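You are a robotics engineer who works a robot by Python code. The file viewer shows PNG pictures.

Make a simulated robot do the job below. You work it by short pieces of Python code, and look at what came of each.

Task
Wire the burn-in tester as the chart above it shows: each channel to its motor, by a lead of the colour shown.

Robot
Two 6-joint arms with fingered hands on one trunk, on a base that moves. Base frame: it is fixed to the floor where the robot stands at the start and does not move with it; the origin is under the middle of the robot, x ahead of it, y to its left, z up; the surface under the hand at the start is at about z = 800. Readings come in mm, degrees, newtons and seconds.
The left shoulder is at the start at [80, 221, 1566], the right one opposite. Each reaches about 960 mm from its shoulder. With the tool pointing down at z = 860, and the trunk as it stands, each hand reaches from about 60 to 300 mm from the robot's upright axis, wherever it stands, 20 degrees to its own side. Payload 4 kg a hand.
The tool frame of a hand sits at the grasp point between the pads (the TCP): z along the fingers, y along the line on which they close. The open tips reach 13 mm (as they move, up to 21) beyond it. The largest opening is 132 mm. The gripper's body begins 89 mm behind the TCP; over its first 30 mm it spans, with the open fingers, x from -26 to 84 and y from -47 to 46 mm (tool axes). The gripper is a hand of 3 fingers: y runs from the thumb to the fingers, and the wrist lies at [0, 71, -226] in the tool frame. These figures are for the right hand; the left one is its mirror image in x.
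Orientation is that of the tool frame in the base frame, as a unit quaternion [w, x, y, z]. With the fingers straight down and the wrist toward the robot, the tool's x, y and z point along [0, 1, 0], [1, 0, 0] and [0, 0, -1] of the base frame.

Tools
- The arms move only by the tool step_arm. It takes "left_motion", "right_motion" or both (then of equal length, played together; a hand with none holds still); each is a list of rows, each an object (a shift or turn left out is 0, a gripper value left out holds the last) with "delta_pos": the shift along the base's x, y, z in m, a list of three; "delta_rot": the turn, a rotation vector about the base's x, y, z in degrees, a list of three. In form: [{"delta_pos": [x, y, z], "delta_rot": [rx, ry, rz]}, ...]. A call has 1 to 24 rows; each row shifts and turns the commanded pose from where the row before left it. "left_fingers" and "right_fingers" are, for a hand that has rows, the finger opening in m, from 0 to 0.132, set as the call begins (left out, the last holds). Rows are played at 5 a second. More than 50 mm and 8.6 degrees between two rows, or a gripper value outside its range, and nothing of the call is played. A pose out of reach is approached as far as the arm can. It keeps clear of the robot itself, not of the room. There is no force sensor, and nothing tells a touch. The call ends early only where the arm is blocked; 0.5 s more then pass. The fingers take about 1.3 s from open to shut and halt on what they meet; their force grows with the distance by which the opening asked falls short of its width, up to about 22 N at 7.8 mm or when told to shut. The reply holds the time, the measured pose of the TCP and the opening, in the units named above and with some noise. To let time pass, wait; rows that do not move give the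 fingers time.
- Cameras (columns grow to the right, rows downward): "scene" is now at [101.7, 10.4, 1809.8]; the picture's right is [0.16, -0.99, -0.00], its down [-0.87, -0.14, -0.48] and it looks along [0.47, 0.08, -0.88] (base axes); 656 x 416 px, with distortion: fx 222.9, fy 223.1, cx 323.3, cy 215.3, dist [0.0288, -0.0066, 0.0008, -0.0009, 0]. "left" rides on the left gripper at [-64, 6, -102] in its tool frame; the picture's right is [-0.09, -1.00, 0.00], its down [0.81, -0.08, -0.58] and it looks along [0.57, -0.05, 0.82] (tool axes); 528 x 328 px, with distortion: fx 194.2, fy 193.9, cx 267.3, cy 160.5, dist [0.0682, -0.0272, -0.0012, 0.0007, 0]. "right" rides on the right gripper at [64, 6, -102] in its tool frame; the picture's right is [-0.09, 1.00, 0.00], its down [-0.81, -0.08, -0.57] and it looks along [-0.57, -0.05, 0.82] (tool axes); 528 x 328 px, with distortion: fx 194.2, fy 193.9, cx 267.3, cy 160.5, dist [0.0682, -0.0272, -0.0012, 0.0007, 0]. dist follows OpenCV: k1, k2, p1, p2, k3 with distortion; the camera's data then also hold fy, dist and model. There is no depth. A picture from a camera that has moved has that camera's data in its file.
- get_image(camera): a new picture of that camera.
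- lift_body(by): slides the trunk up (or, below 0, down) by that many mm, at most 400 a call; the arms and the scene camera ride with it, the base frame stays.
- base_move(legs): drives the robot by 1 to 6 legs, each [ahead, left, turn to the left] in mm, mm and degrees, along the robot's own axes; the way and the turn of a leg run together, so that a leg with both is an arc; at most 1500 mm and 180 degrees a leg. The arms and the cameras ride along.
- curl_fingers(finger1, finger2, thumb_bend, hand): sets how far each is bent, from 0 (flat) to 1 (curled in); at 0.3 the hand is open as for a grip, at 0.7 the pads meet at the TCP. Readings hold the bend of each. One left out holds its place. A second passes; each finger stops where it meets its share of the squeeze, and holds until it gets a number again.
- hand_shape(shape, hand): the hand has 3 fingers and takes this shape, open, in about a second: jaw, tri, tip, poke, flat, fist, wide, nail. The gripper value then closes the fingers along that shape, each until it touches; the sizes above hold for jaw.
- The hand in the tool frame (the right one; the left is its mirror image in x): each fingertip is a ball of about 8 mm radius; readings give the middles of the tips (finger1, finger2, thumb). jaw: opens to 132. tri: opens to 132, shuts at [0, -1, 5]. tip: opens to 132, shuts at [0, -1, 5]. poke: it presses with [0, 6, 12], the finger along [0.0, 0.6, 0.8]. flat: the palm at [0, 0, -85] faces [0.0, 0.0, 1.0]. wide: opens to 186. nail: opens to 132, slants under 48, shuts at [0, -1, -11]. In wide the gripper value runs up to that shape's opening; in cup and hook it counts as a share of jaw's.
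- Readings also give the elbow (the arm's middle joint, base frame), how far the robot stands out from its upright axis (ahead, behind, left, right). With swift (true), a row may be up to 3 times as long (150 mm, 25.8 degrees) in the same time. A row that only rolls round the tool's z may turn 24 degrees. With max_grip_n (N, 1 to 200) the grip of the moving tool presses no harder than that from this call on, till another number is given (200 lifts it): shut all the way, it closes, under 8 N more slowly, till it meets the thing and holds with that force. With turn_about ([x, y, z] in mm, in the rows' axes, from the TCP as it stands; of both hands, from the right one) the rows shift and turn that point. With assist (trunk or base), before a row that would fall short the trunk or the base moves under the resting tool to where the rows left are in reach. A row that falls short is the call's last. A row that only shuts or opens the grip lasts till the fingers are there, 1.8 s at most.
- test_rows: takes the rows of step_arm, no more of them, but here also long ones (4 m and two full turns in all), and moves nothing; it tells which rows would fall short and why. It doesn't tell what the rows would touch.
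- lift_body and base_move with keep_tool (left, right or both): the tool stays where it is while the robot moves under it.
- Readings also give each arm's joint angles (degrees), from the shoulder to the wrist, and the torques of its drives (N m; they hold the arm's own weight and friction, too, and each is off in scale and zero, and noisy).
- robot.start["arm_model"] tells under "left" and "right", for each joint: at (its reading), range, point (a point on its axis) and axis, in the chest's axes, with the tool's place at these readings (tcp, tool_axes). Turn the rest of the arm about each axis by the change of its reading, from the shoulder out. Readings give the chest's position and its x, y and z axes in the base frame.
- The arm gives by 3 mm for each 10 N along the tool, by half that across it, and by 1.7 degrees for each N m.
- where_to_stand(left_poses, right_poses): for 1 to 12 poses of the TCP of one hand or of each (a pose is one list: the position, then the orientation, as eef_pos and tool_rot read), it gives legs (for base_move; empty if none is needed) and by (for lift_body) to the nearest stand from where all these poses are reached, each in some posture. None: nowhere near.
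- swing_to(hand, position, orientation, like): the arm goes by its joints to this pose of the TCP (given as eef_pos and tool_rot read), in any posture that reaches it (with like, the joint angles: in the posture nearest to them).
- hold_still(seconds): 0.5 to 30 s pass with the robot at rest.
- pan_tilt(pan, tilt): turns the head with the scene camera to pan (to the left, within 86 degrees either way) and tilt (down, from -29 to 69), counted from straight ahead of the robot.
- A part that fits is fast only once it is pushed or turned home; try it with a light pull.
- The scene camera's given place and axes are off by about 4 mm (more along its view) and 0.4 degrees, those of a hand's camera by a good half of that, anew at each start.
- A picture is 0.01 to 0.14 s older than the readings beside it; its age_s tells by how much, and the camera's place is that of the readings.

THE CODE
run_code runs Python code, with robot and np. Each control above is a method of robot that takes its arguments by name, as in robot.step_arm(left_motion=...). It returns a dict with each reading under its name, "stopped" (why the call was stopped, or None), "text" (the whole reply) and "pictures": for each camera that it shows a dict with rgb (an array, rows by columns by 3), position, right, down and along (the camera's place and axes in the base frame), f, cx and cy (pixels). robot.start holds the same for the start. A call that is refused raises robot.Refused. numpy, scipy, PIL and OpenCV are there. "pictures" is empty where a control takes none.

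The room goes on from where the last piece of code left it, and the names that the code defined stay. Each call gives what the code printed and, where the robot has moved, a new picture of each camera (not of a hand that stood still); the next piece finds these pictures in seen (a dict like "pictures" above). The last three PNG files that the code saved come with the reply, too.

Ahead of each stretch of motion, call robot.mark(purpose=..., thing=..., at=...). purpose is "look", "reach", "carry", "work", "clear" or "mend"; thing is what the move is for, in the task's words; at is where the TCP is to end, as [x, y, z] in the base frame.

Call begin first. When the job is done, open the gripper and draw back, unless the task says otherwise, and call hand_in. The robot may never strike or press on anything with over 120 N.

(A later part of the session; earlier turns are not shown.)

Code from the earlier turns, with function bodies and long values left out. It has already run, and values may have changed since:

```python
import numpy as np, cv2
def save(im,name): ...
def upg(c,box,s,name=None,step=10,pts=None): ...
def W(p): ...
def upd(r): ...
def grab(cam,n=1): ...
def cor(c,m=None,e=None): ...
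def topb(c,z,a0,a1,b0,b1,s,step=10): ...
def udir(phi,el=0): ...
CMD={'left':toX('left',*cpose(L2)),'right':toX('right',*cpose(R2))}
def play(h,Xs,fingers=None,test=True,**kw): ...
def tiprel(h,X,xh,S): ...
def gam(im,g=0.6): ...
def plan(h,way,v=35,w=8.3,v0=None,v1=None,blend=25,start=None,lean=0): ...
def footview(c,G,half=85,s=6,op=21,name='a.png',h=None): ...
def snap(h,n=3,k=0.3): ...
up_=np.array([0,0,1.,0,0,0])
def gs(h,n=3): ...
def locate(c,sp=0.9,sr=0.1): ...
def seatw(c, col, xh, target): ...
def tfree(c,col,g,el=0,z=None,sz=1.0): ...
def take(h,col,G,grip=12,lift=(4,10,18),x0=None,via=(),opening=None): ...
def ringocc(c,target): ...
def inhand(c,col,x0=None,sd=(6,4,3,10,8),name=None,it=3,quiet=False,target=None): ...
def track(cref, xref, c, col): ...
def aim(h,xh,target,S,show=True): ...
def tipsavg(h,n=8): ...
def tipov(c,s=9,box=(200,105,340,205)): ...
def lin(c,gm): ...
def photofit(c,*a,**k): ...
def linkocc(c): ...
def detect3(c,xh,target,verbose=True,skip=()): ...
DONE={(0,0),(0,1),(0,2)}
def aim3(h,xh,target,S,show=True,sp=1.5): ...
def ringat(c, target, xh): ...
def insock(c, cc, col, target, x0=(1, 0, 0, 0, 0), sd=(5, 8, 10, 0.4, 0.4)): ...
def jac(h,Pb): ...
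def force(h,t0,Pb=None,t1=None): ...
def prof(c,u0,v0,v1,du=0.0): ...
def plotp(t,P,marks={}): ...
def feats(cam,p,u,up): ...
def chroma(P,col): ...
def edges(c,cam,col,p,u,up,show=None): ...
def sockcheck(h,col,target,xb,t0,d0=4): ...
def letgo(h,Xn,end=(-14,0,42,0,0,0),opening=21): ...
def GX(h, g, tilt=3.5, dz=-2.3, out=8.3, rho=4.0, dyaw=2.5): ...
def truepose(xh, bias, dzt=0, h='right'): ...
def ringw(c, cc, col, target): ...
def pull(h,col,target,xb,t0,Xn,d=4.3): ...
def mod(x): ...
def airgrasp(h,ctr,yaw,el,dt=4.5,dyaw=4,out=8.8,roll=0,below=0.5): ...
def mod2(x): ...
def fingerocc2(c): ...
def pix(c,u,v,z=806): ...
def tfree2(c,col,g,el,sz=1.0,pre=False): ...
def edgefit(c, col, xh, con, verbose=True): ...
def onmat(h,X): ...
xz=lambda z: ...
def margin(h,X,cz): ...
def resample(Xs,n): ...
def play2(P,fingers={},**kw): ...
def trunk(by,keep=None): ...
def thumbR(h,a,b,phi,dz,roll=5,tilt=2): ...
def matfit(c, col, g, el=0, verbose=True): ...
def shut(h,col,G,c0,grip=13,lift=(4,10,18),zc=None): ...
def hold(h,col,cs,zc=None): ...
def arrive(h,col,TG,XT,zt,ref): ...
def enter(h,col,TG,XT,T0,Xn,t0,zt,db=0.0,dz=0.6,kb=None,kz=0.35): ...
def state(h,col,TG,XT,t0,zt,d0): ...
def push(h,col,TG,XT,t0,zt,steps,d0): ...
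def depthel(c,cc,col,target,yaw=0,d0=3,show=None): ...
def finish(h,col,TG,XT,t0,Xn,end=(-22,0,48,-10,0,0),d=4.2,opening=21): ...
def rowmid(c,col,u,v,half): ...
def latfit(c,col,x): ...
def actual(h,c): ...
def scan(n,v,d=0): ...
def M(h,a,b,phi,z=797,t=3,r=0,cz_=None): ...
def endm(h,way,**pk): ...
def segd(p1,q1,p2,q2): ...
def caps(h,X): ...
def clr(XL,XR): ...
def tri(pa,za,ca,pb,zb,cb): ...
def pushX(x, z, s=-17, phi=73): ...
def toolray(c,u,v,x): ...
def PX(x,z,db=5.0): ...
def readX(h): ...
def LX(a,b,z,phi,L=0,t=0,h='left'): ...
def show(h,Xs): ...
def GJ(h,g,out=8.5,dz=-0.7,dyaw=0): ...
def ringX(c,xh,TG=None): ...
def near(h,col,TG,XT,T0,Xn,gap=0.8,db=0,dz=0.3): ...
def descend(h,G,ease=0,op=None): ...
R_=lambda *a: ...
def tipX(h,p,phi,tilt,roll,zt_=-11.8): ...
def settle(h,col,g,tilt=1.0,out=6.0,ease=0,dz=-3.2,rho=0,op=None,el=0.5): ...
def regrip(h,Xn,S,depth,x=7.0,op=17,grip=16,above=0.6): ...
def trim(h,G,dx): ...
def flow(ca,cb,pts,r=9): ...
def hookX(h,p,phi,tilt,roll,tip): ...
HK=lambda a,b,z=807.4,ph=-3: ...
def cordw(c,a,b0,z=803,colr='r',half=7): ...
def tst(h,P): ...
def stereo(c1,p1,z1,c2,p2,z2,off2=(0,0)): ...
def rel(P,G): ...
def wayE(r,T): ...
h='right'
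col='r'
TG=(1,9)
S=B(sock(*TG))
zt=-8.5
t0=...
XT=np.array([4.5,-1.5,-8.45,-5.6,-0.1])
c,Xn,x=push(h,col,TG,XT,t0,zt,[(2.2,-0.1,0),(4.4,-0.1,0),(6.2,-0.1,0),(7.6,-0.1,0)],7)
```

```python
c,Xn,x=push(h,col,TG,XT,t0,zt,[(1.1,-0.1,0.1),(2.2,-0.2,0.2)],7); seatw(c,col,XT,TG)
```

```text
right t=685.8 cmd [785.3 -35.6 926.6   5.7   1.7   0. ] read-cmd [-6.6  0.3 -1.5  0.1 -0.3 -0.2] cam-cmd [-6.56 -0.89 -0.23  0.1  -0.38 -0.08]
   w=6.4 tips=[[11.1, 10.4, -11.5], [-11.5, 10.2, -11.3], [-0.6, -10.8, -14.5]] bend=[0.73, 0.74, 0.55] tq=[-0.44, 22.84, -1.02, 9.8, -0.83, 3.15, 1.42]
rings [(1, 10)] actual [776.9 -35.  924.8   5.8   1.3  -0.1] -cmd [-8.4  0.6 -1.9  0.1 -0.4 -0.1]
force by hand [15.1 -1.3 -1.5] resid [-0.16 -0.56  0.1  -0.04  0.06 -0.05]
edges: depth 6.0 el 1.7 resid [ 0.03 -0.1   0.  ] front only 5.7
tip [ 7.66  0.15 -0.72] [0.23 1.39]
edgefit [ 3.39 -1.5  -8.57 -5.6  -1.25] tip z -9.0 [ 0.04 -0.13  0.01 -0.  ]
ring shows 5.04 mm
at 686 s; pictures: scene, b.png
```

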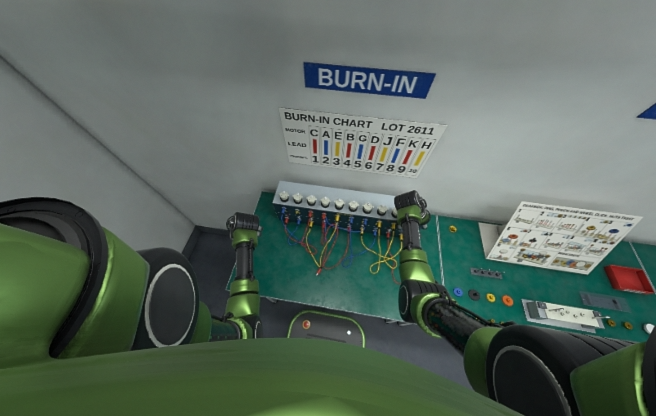

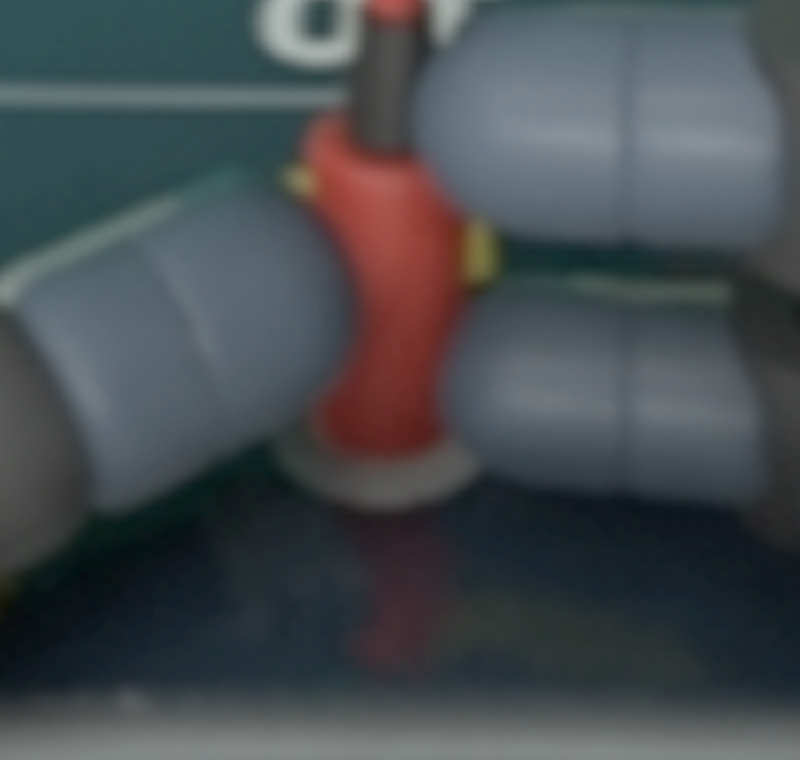

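```python
cK0=c; XnK0=Xn.copy()
regrip(h,Xn,S,6.8,x=6.5,op=17,grip=15,above=1.2)
XT2=np.array([6.5,-1.2,-10.1,-5.7,0.5])
c,Xn,x=sockcheck(h,col,TG,XT2,t0,7); seatw(c,col,XT2,TG); cK1=c; XnK1=Xn.copy()
xe=edgefit(c,col,XT2,lambda x:tiprel(h,Xn,x,S)[0][2]); print(tiprel(h,Xn,xe,S))
```

```text
right t=688.6 cmd [774.3 -35.8 924.5   5.7   1.7   0. ] read-cmd [-0.2 -1.6  0.6 -0.2 -0.1 -0. ] cam-cmd [ 0.64 -0.03  0.28  0.07 -0.11 -0.13]
   w=6.7 tips=[[12.1, 10.0, -11.4], [-12.3, 9.8, -10.2], [-0.4, -12.6, -13.3]] bend=[0.74, 0.74, 0.55] tq=[-0.79, 13.92, -0.96, 6.61, -0.33, 0.22, 0.05]
rings [(1, 10)] actual [773.8 -35.4 923.7   5.8   1.6  -0.1] -cmd [-0.4  0.4 -0.7  0.1 -0.1 -0.1]
force by hand [0.1 1.1 0.9] resid [-0.17  0.03 -0.09 -0.01 -0.05  0.05]
edges: depth 6.7 el 1.0 resid [ 0.07 -0.2   0.01] front only 6.5
ring shows 5.17 mm
edgefit [  6.7   -1.2  -10.36  -5.7    0.73] tip z -10.1 [ 0.07 -0.21  0.01  0.  ]
(array([6.7 , 0.19, 0.  ]), array([0.09, 0.85]))
at 689 s; pictures: scene, right, b.png
```

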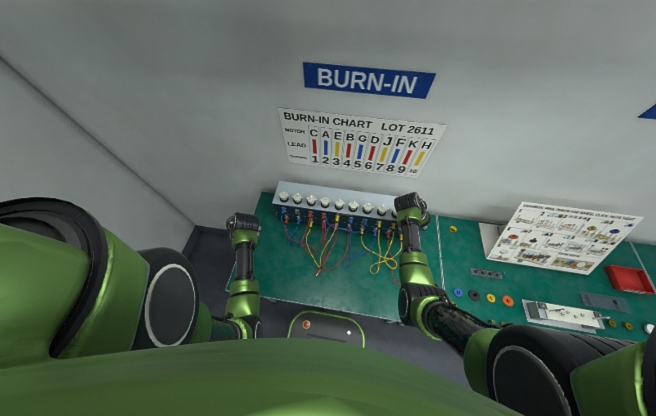

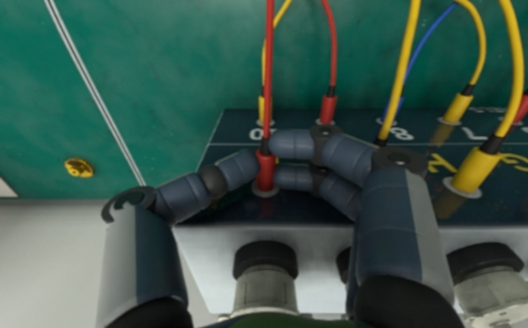

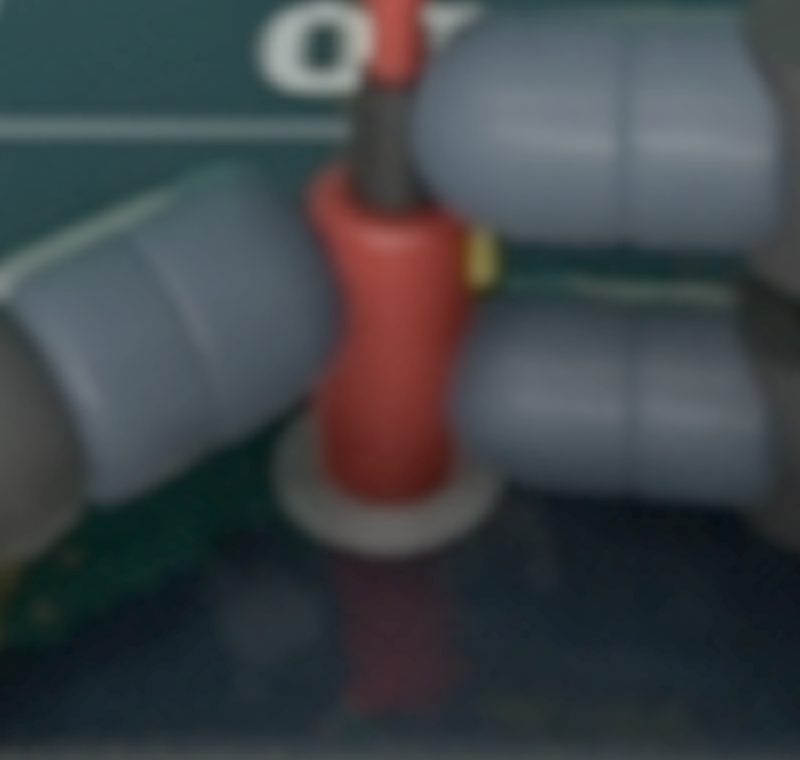

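```python
XT2=np.array([6.7,-1.2,-10.3,-5.7,0.7])
c,Xn,x=push(h,col,TG,XT2,t0,-10.3,[(2.4,0.1,0.1),(4.8,0.2,0.2),(7.0,0.2,0.3)],7); seatw(c,col,XT2,TG); cK2=c
```

```text
right t=689.6 cmd [781.3 -35.6 924.8   5.7   1.7   0. ] read-cmd [-4.4 -2.3 -0.7 -0.2 -0.3  0.1] cam-cmd [-4.92 -0.53 -1.13 -0.06 -0.36 -0.02]
   w=6.7 tips=[[12.1, 10.0, -11.4], [-11.9, 10.8, -10.6], [-0.4, -12.6, -13.3]] bend=[0.74, 0.74, 0.55] tq=[-1.19, 20.53, -0.73, 9.01, -0.49, 2.37, 1.09]
rings [(1, 10)] actual [775.4 -35.9 922.8   5.7   1.3  -0. ] -cmd [-5.8 -0.3 -2.  -0.1 -0.4 -0. ]
force by hand [11.2  0.4 -0.7] resid [-0.03 -0.31  0.08 -0.02  0.06 -0.06]
edges: depth 6.3 el -0.4 resid [ 0.03 -0.09  0.  ] front only 6.4
tip [ 8.36 -0.31 -1.11] [-0.05  0.61]
edgefit [  5.94  -1.2  -10.29  -5.7    0.09] tip z -10.3 [ 0.04 -0.14  0.01 -0.  ]
ring shows 4.82 mm
at 690 s; pictures: scene, b.png
```

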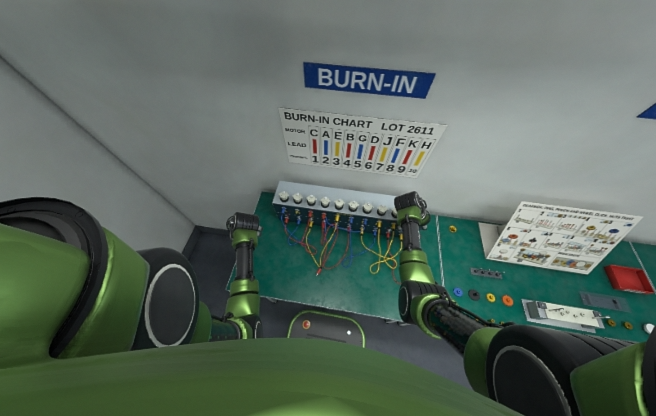

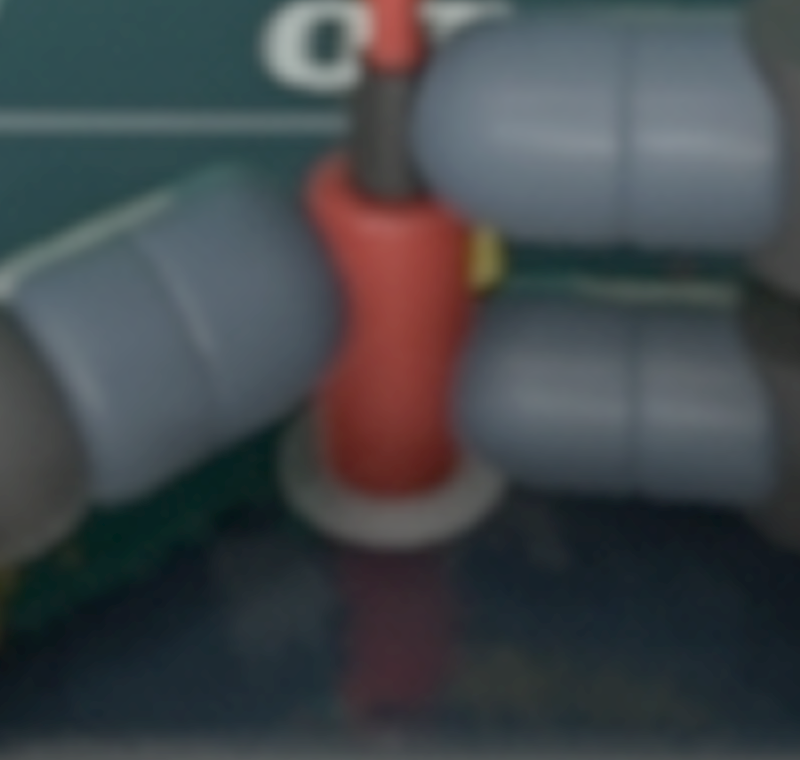

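```python
Xp=Xn.copy(); Xp[2]=924.3
c,Xn2,x=pull(h,col,TG,XT2,t0,Xp,d=3.8); seatw(c,col,XT2,TG)
```

```text
right t=690.6 cmd [771.6 -35.9 923.5   5.7   1.7   0. ] read-cmd [ 3.5 -0.5  1.7  0.1  0.1 -0. ] cam-cmd [ 2.97  0.47  0.31  0.1  -0.04 -0.06]
   w=6.7 tips=[[12.1, 10.0, -11.4], [-11.8, 9.8, -11.5], [-0.4, -12.6, -13.3]] bend=[0.74, 0.74, 0.55] tq=[-1.24, 10.34, -0.95, 5.66, 0.0, -0.68, -0.31]
rings [(1, 10)] actual [774.1 -35.5 923.3   5.8   1.7  -0.1] -cmd [ 2.4  0.3 -0.2  0.1 -0.  -0.1]
force by hand [-4.4  2.5  1.1] resid [-0.13  0.86 -0.32 -0.01 -0.04  0.02]
edges: depth 6.6 el 0.5 resid [ 0.05 -0.16  0.01] front only 6.5
ring shows 5.08 mm
at 691 s; pictures: scene, b.png
```

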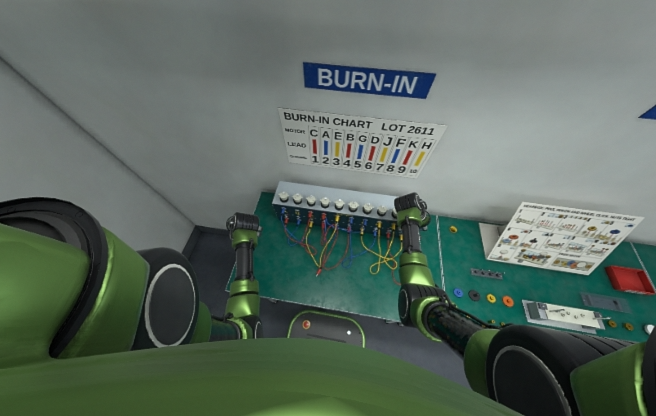

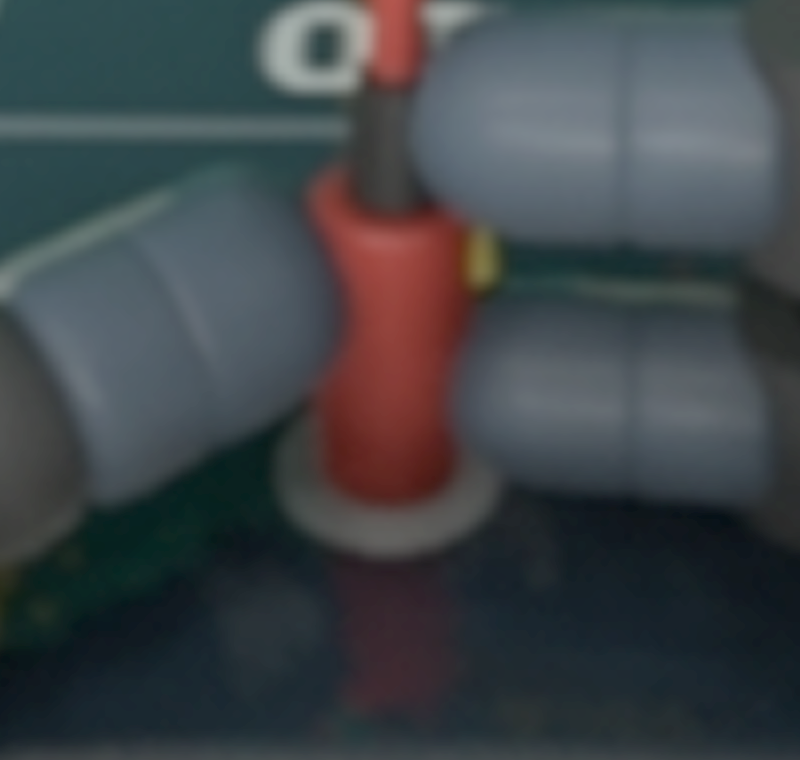

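```python
DONE.add(TG); letgo(h,Xn2,(-44,-4,46,0,6,0),21)
cK=snap(h,6)
save(gam(upg(cK,(200,40,528,240),4,step=0),0.75),'b.png')
cs_=grab('scene',16); save(gam(topb(cor(cs_),805,520,800,200,540,3.6,20),0.75),'a.png')
save(gam(upg(cs_,(275,195,365,285),12,step=0),0.7),'c.png')
```

```text
right t=693.0 cmd [729.6 -39.9 969.3   5.7   7.7   0. ] read-cmd [0.4 1.3 0.7 0.  0.  0. ] cam-cmd [ 0.72  0.54  1.2   0.1  -0.01 -0.17]
   w=20.8 tips=[[11.6, 19.2, -11.2], [-12.0, 19.1, -9.9], [0.1, -19.3, -12.0]] bend=[0.69, 0.69, 0.48] tq=[-0.44, 9.48, -0.69, 7.07, -0.39, 0.24, 0.1]
at 693 s; pictures: scene, right, b.png, a.png, c.png
```

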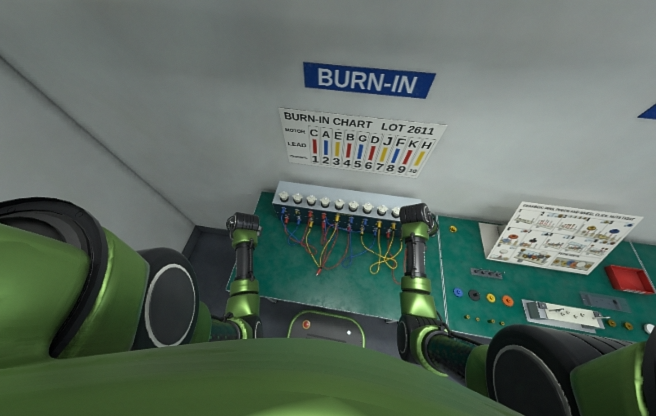

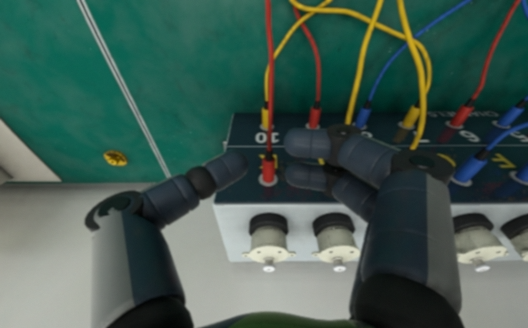

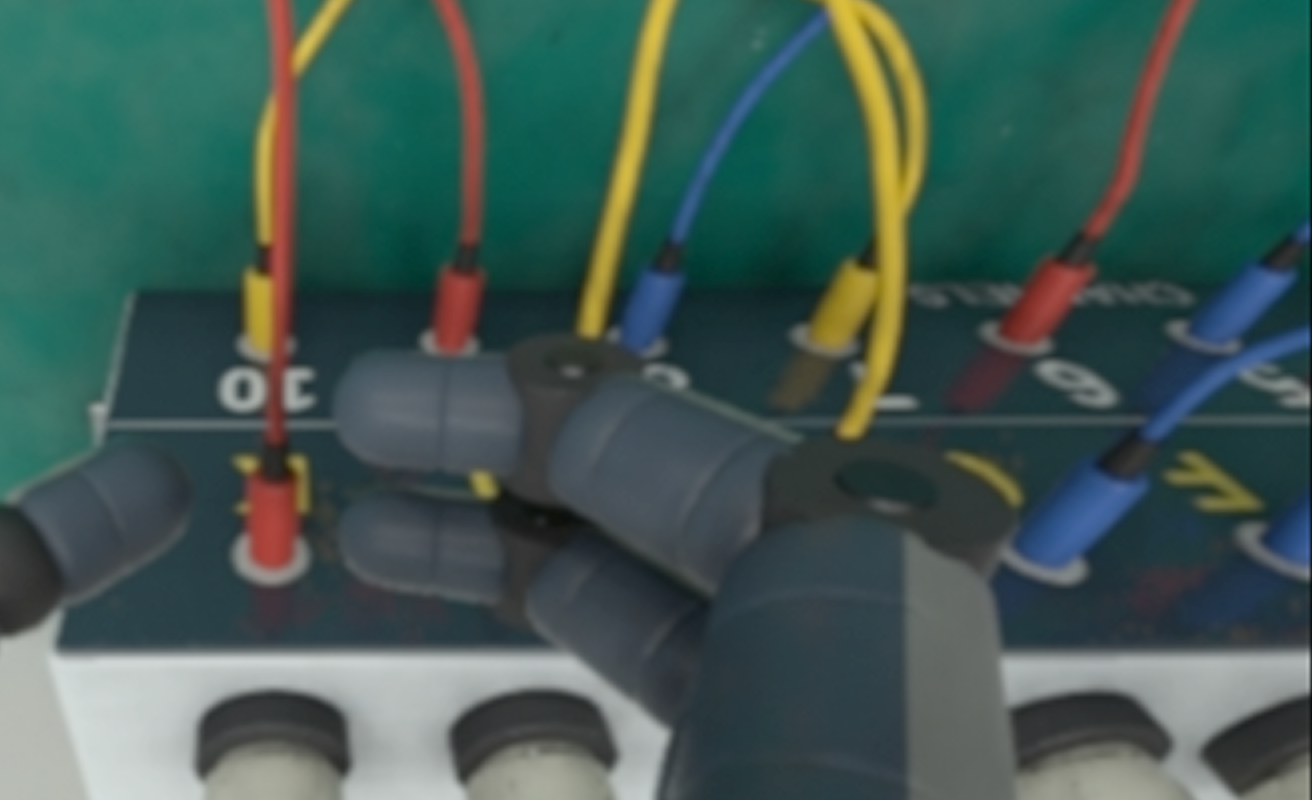

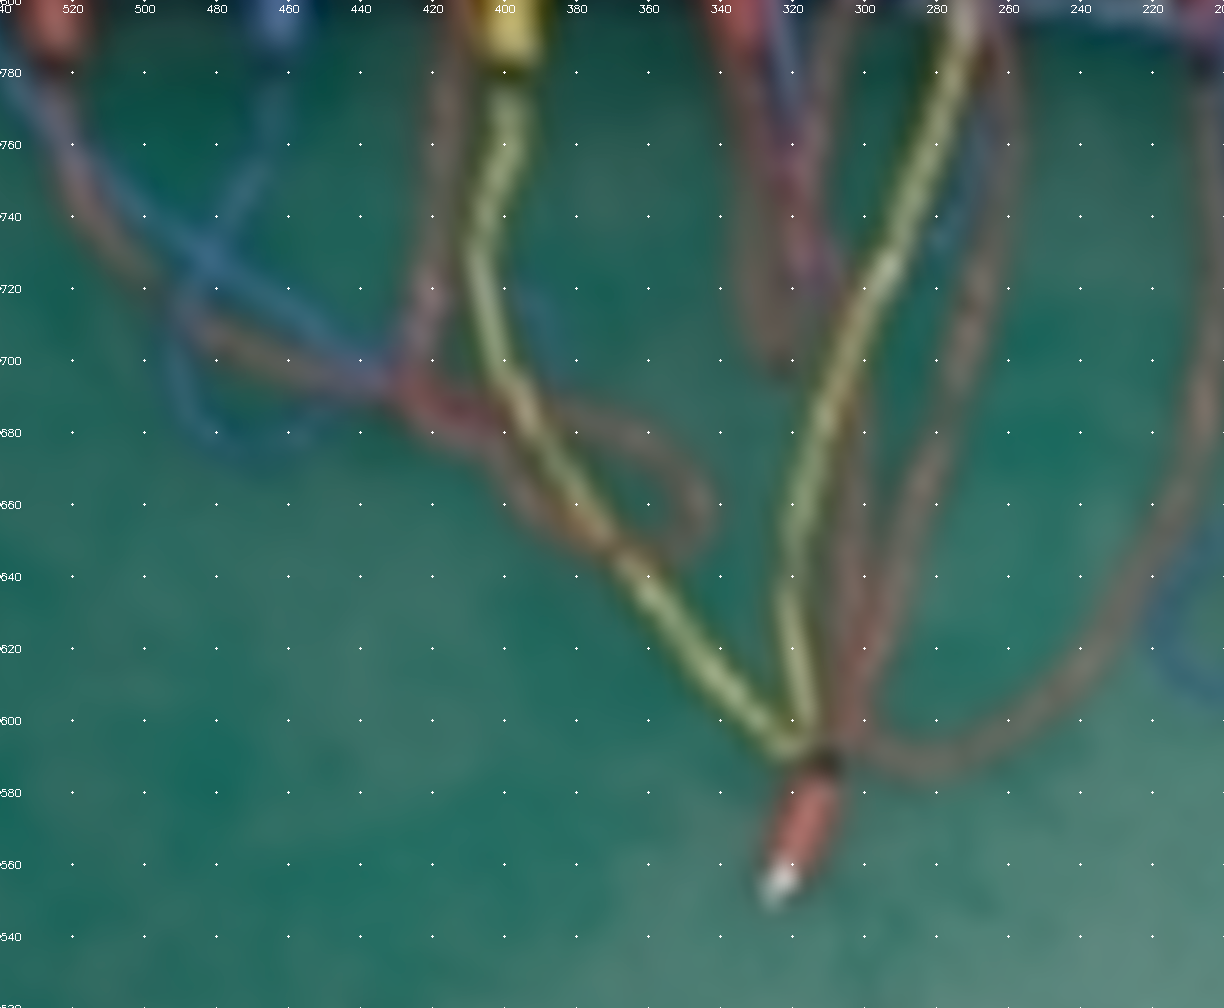

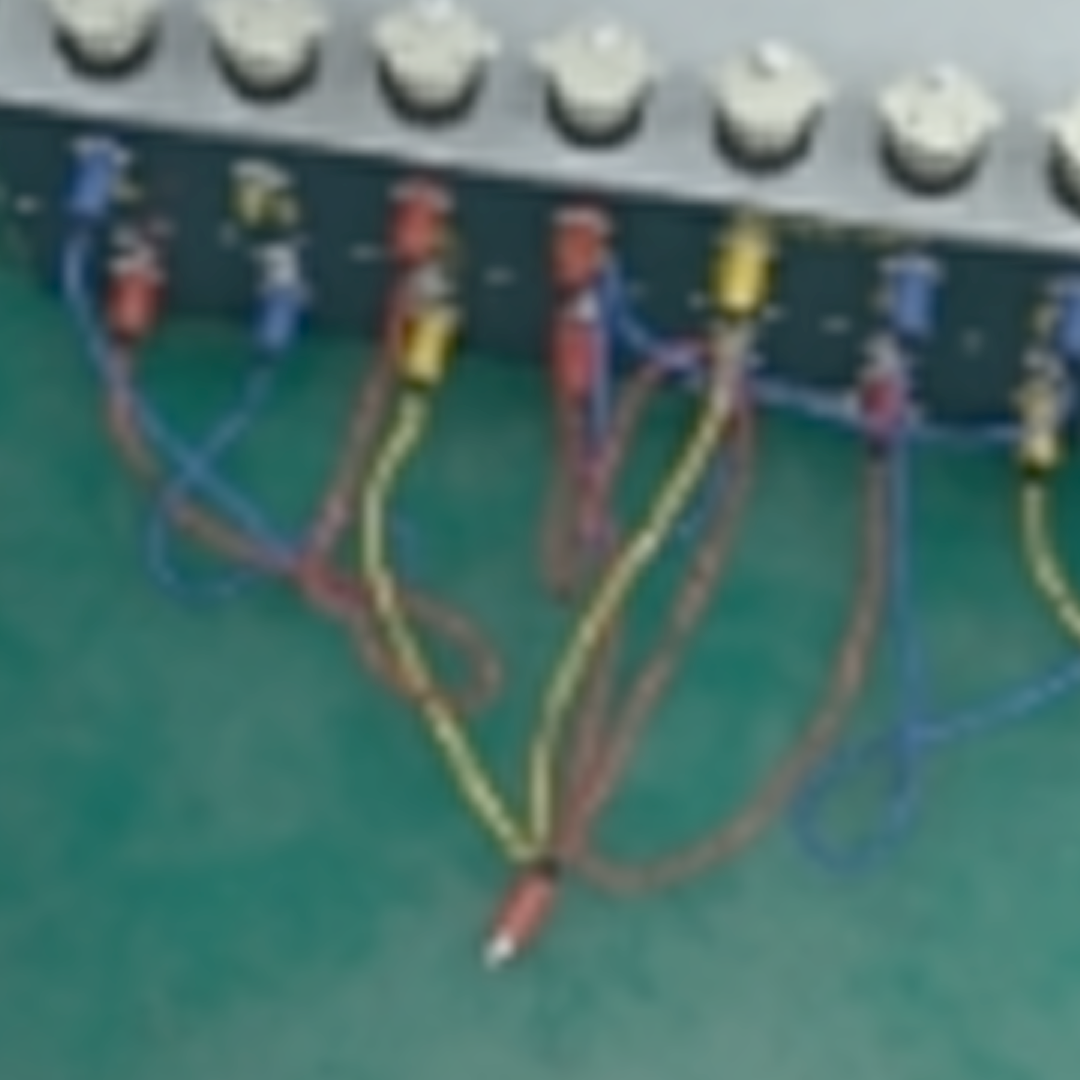

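```python
h='left'; col='r'; TG=(1,1); g0=np.array([567,322,160.])
G=GX(h,g0,tilt=1,rho=0,dyaw=3,out=5.2,dz=-3.2); print(G)
way=[LX(600,530,932,42,20,0),LX(555,420,900,100,24,0),LX(558,338,855,146,8,0),G+up_*30]
P=plan(h,way,v=38)
if show(h,P):
    robot.mark(purpose='reach',thing='free plug of the red lead of channel 4',at=W(G[:3]).round().tolist())
    play(h,P,fingers=21)
    c=snap(h,6); cR=c; footview(c,G,70,7,op=21); save(gam(upg(c,(130,0,400,220),4.5,step=0),0.75),'b.png')
```

```text
[571.85 320.59 793.81 157.     1.     0.  ]
21 rows, margins [49, 46, 39, 33, 26, 21, 15, 10, 7, 5, 5, 7, 10, 13, 15, 16, 17, 20, 23, 27, 31, 33] err 0.0
left t=698.5 cmd [571.9 320.6 823.8 157.    1.    0. ] read-cmd [-0.4 -1.3 -4.3  0.1  0.   0.2] cam-cmd [ 0.5  -0.26 -4.01  0.12  0.04  0.18]
   w=20.2 tips=[[-12.0, 18.4, -11.1], [11.4, 18.8, -10.8], [-0.1, -18.6, -11.7]] bend=[0.7, 0.69, 0.48] tq=[-0.45, 5.78, -0.01, 4.17, 0.73, -0.03, -0.13]
at 698 s; pictures: scene, left, a.png, b.png
```

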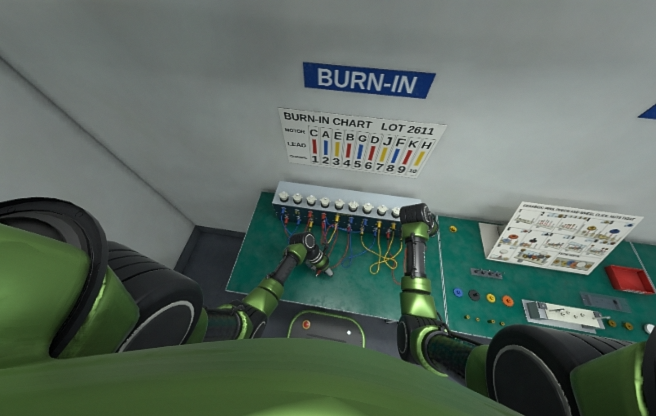

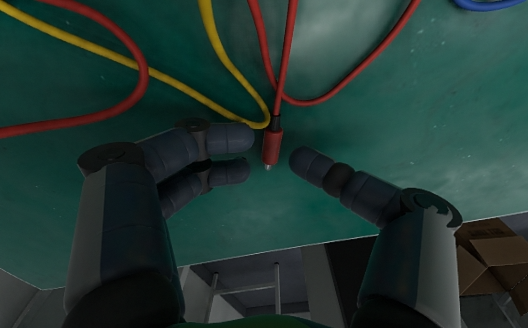

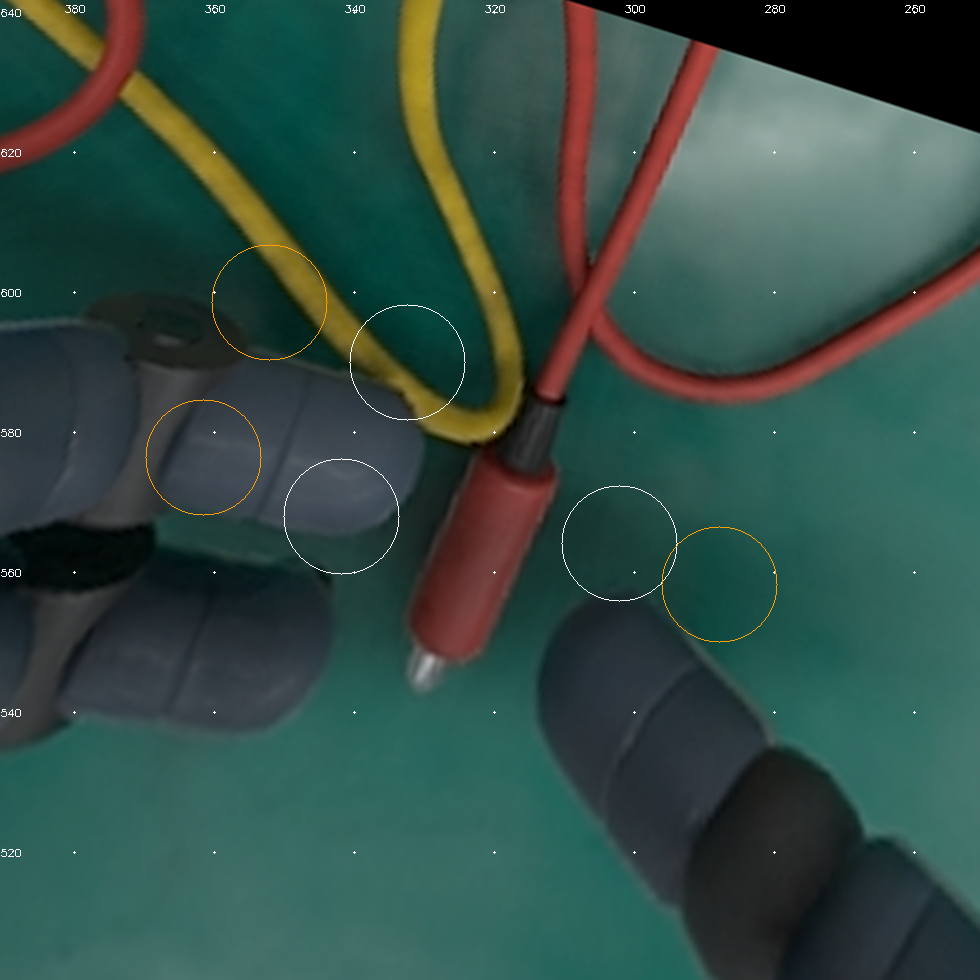

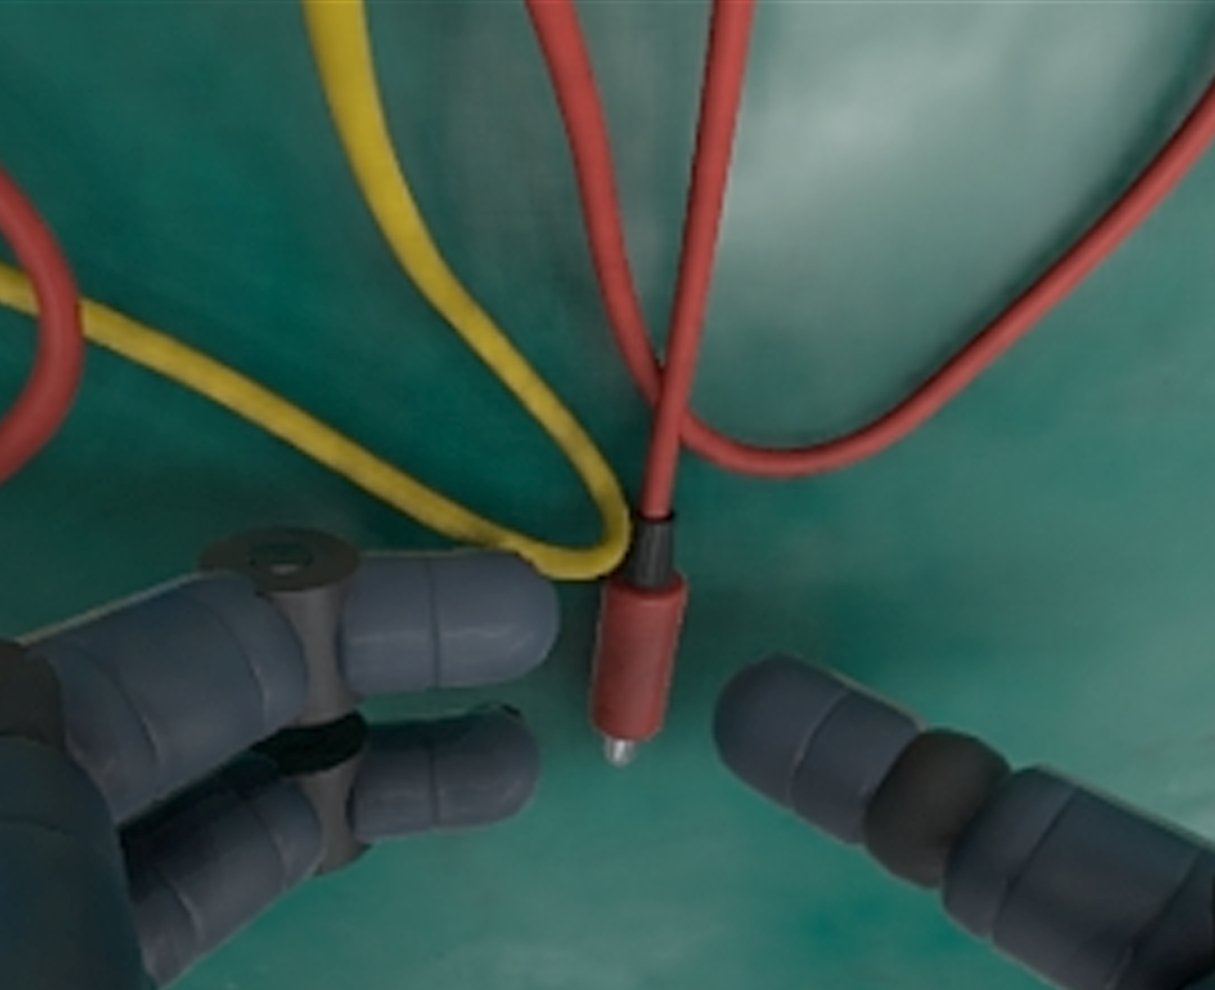

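```python
g,im=matfit(cR,col,np.array([563,322,157.]),-3); save(im,'b.png')
G1=GX(h,g,tilt=1,rho=0,dyaw=0,out=-8,dz=-3.0); print(G1); footview(cR,G1,60,8,op=19)
```

```text
on mat [565.29 321.52 155.65   4.32   0.39] z 806.7 rms 12.2
matfit [564.19 322.02 155.65 806.08   2.66] [ 0.18 -0.6   0.05]
[556.98 325.94 794.01 155.65   1.     0.  ]
at 698 s; pictures: b.png, a.png
```

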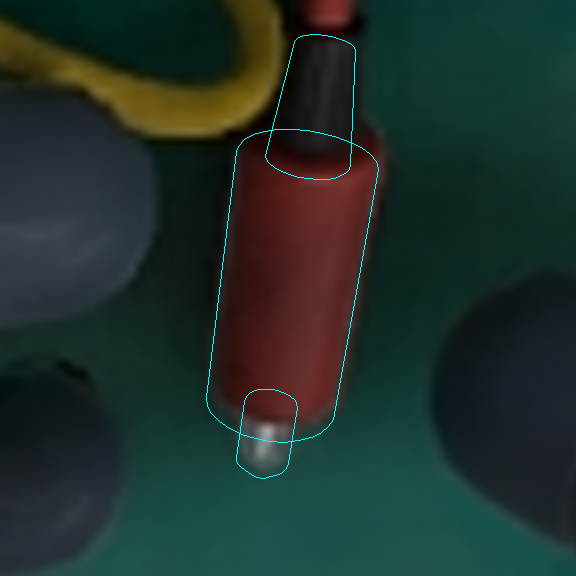

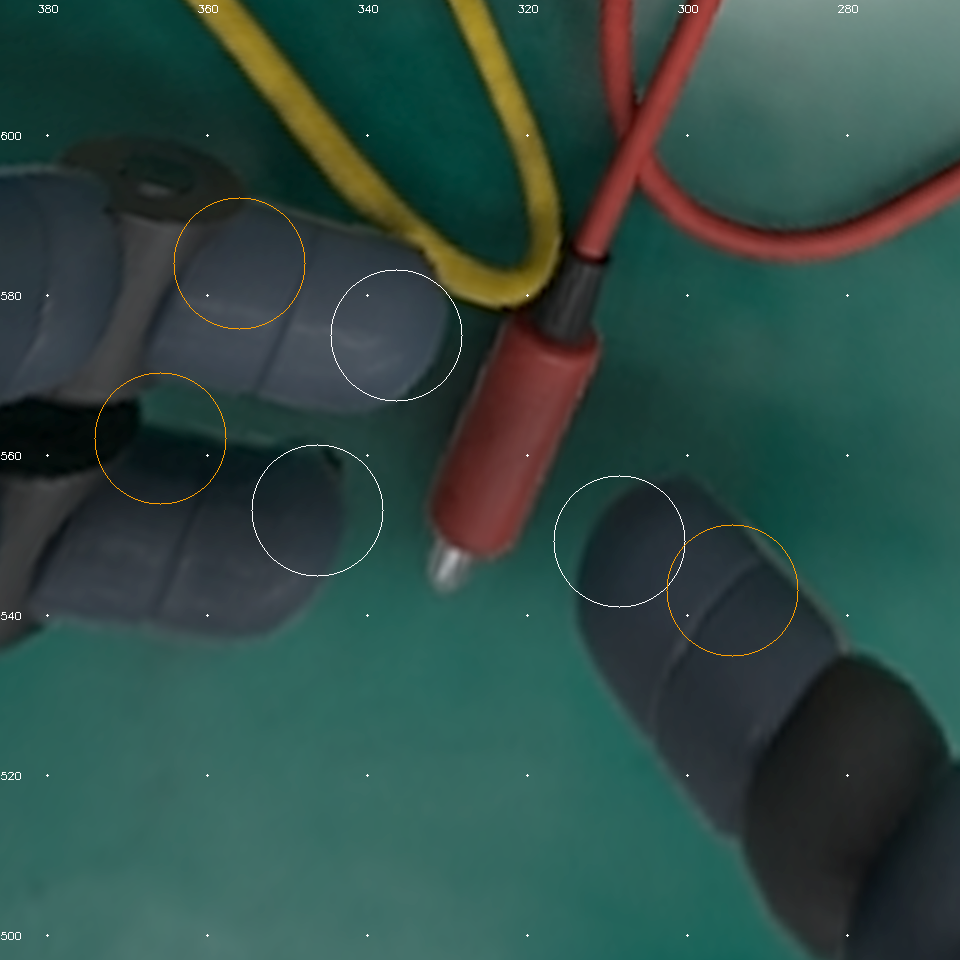

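```python
ims=[]
for el in (-6,-12,-18):
    gg,im=tfree(cR,col,np.array([564,322,156.]),el); ims.append(im)
save(np.hstack([cv2.resize(i,(480,480)) for i in ims]),'b.png')
```

```text
on mat [565.28 321.52 155.65   4.29   0.39] z 806.7 rms 12.2
on mat [565.26 321.54 155.65   4.35   0.35] z 806.7 rms 12.5
on mat [565.3  321.54 155.67   4.26   0.41] z 806.7 rms 13.1
at 698 s; pictures: b.png
```

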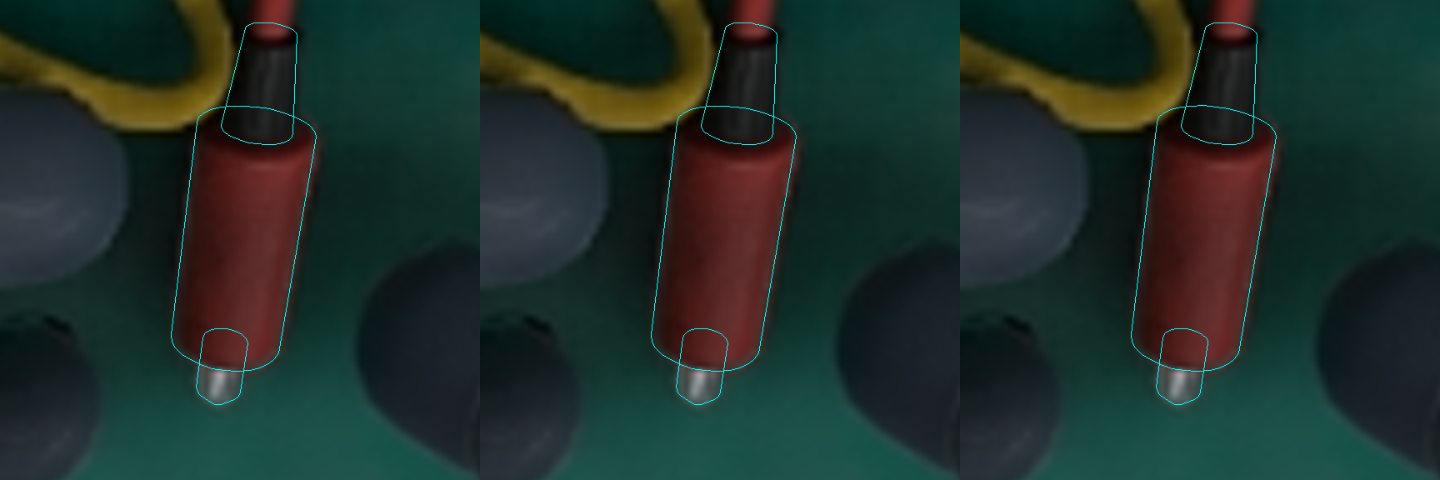

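```python
g=np.array([564.6,321.8,155.6,805.7,0]); G1=GX(h,g,tilt=1,rho=0,dyaw=0,out=-8,dz=-2.6); X=CMD[h].copy(); print(X,G1)
robot.mark(purpose='reach',thing='free plug of the red lead of channel 4, to draw it clear of the loops',at=W(G1[:3]).round().tolist())
play(h,[X,G1+up_*18,G1+up_*9,G1+up_*3.5,G1],test=False)
c=gs(h,5); save(gam(upg(c,(190,80,340,215),7,step=0),0.7),'b.png')
```

```text
[571.94 320.44 822.59 157.08   1.03   0.12] [557.4  325.73 794.41 155.6    1.     0.  ]
left t=699.8 cmd [557.4 325.7 794.4 155.6   1.    0. ] read-cmd [-0.8 -2.4  2.2 -0.2 -0.3  0.3] cam-cmd [-0.58 -1.69  3.18 -0.07 -0.17  0.44]
   w=22.8 tips=[[-11.9, 18.4, -12.4], [11.4, 18.8, -10.8], [-0.1, -18.3, -13.7]] bend=[0.7, 0.69, 0.48] tq=[-0.81, 2.46, 0.22, 1.03, -0.11, 1.21, -0.47]
at 700 s; pictures: scene, left, b.png
```

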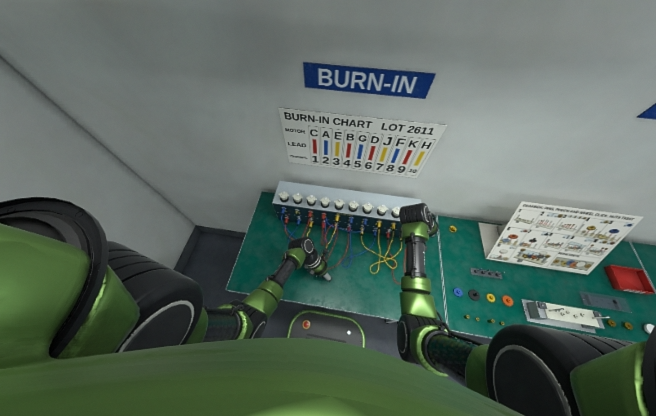

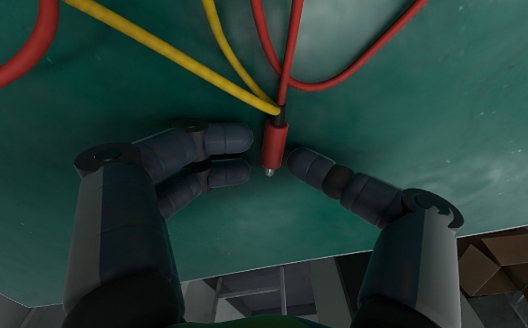

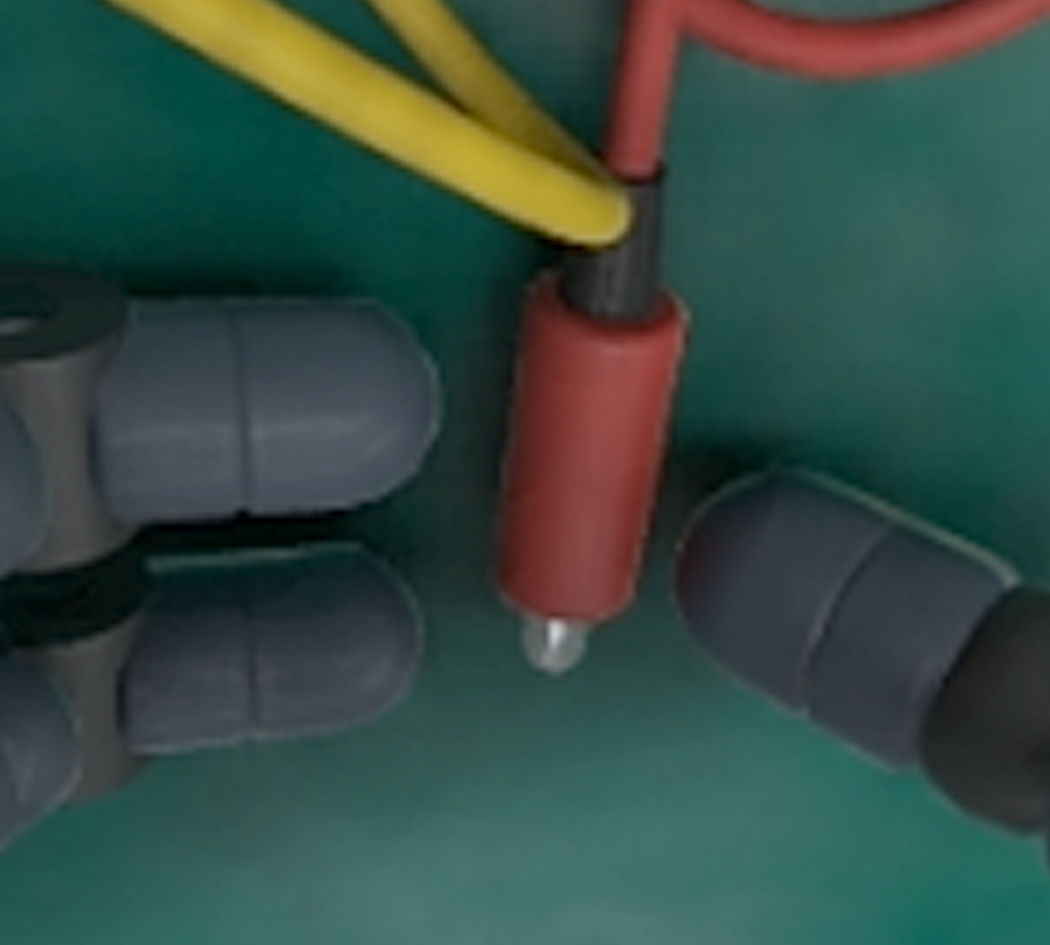

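```python
Xa=actual(h,c); print(Xa)
xa,_=inhand(c,col,np.array([-8,-2,-8.3,0,0.])*[1,1,1,1,1]); Xb=Xa.copy(); Xb[2]=0.5*(Xa[2]+797.3); x=edgefit(c,col,xa,onmat(h,Xb))
g,im=matfit(c,col,g[:3],0.5); save(im,'b.png'); print(GX(h,g,tilt=1,rho=0,dyaw=3,out=5.0,dz=-3.2), CMD[h])
print(tri((579,323),805,cR,(579,323),805,c))
save(gam(topb(cor(c),805,520,630,270,380,8,10),0.75),'a.png')
```

```text
[556.81 324.03 798.29 155.53   0.83   0.44]
inhand [-8.69 -1.05 -8.7   1.7  -3.78] rms 18.9
edgefit [ -8.48  -1.05 -10.35   1.7   13.19] tip z -5.7 [-0.54  1.83 -0.14 -0.03]
on mat [564.48 319.48 153.79   4.19  -0.08] z 806.2 rms 17.6
matfit [564.4  319.52 153.79 808.05 -12.42] [-0.54  1.81 -0.14]
[568.9  317.69 793.81 150.79   1.     0.  ] [557.4  325.73 794.41 155.6    1.     0.  ]
[579. 323. 805.]
at 700 s; pictures: b.png, a.png
```

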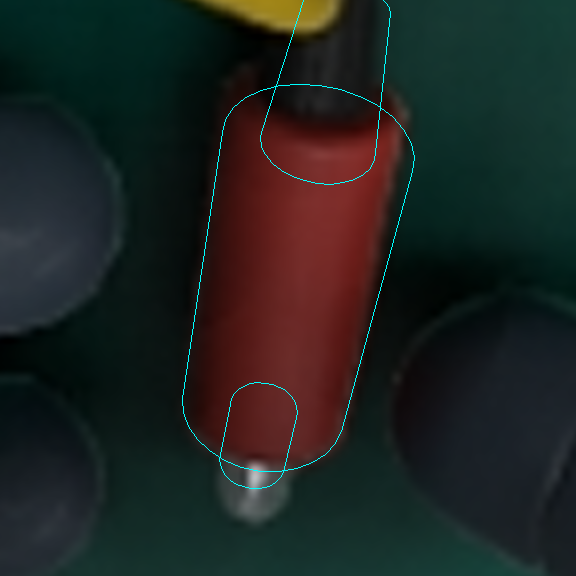

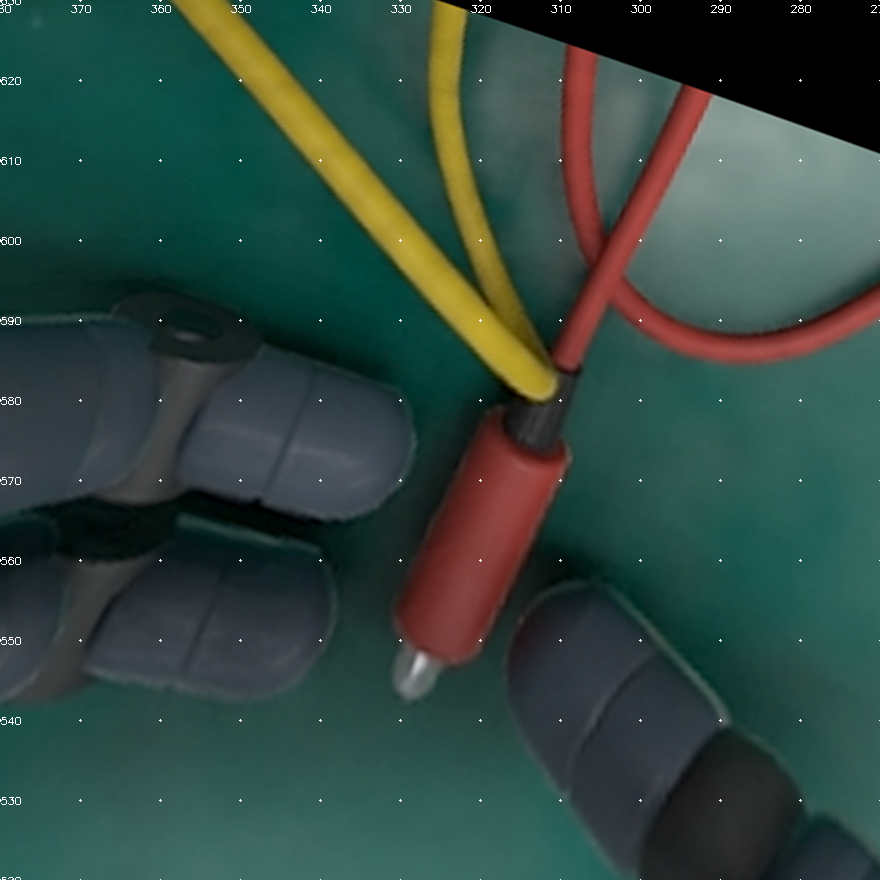

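```python
X=CMD[h].copy()
upd(robot.step_arm(left_motion=[{'delta_pos':[0,0,0]}],left_fingers=0.0,max_grip_n=9))
c1=gs(h,4); save(gam(upg(c1,(190,80,340,215),5,step=0),0.7),'a.png')
u=np.r_[udir(156)[:2],0,0,0,0]
robot.mark(purpose='work',thing='draw the red plug clear of the yellow loop',at=W((X+u*62)[:3]).round().tolist())
play(h,[X,X+up_*4.5+u*1,X+up_*6+u*9,X+up_*6+u*24],test=False)
c=gs(h,4); save(gam(upg(c,(150,30,380,215),5,step=0),0.7),'b.png')
```

```text
left t=700.7 cmd [557.4 325.7 794.4 155.6   1.    0. ] read-cmd [ 1.3 -3.   1.5 -0.1 -0.3  0.3] cam-cmd [ 0.68 -1.97  2.08 -0.01 -0.16  0.4 ]
   w=9.2 tips=[[-11.7, 11.5, -11.1], [11.8, 10.1, -11.5], [0.1, -13.0, -11.9]] bend=[0.73, 0.73, 0.54] tq=[-0.46, 0.48, -0.76, -0.03, -0.6, 0.79, -0.26]
left t=701.9 cmd [535.5 335.5 800.4 155.6   1.    0. ] read-cmd [-0.9 -1.7 -3.2 -0.1 -0.1  0.1] cam-cmd [-1.21 -0.99 -4.34  0.03  0.02  0.18]
   w=7.8 tips=[[-11.4, 10.3, -11.1], [11.8, 10.1, -11.5], [0.0, -11.3, -13.6]] bend=[0.73, 0.74, 0.54] tq=[-0.65, 2.81, -0.81, 3.81, 0.72, -0.26, 0.0]
at 702 s; pictures: scene, left, a.png, b.png
```

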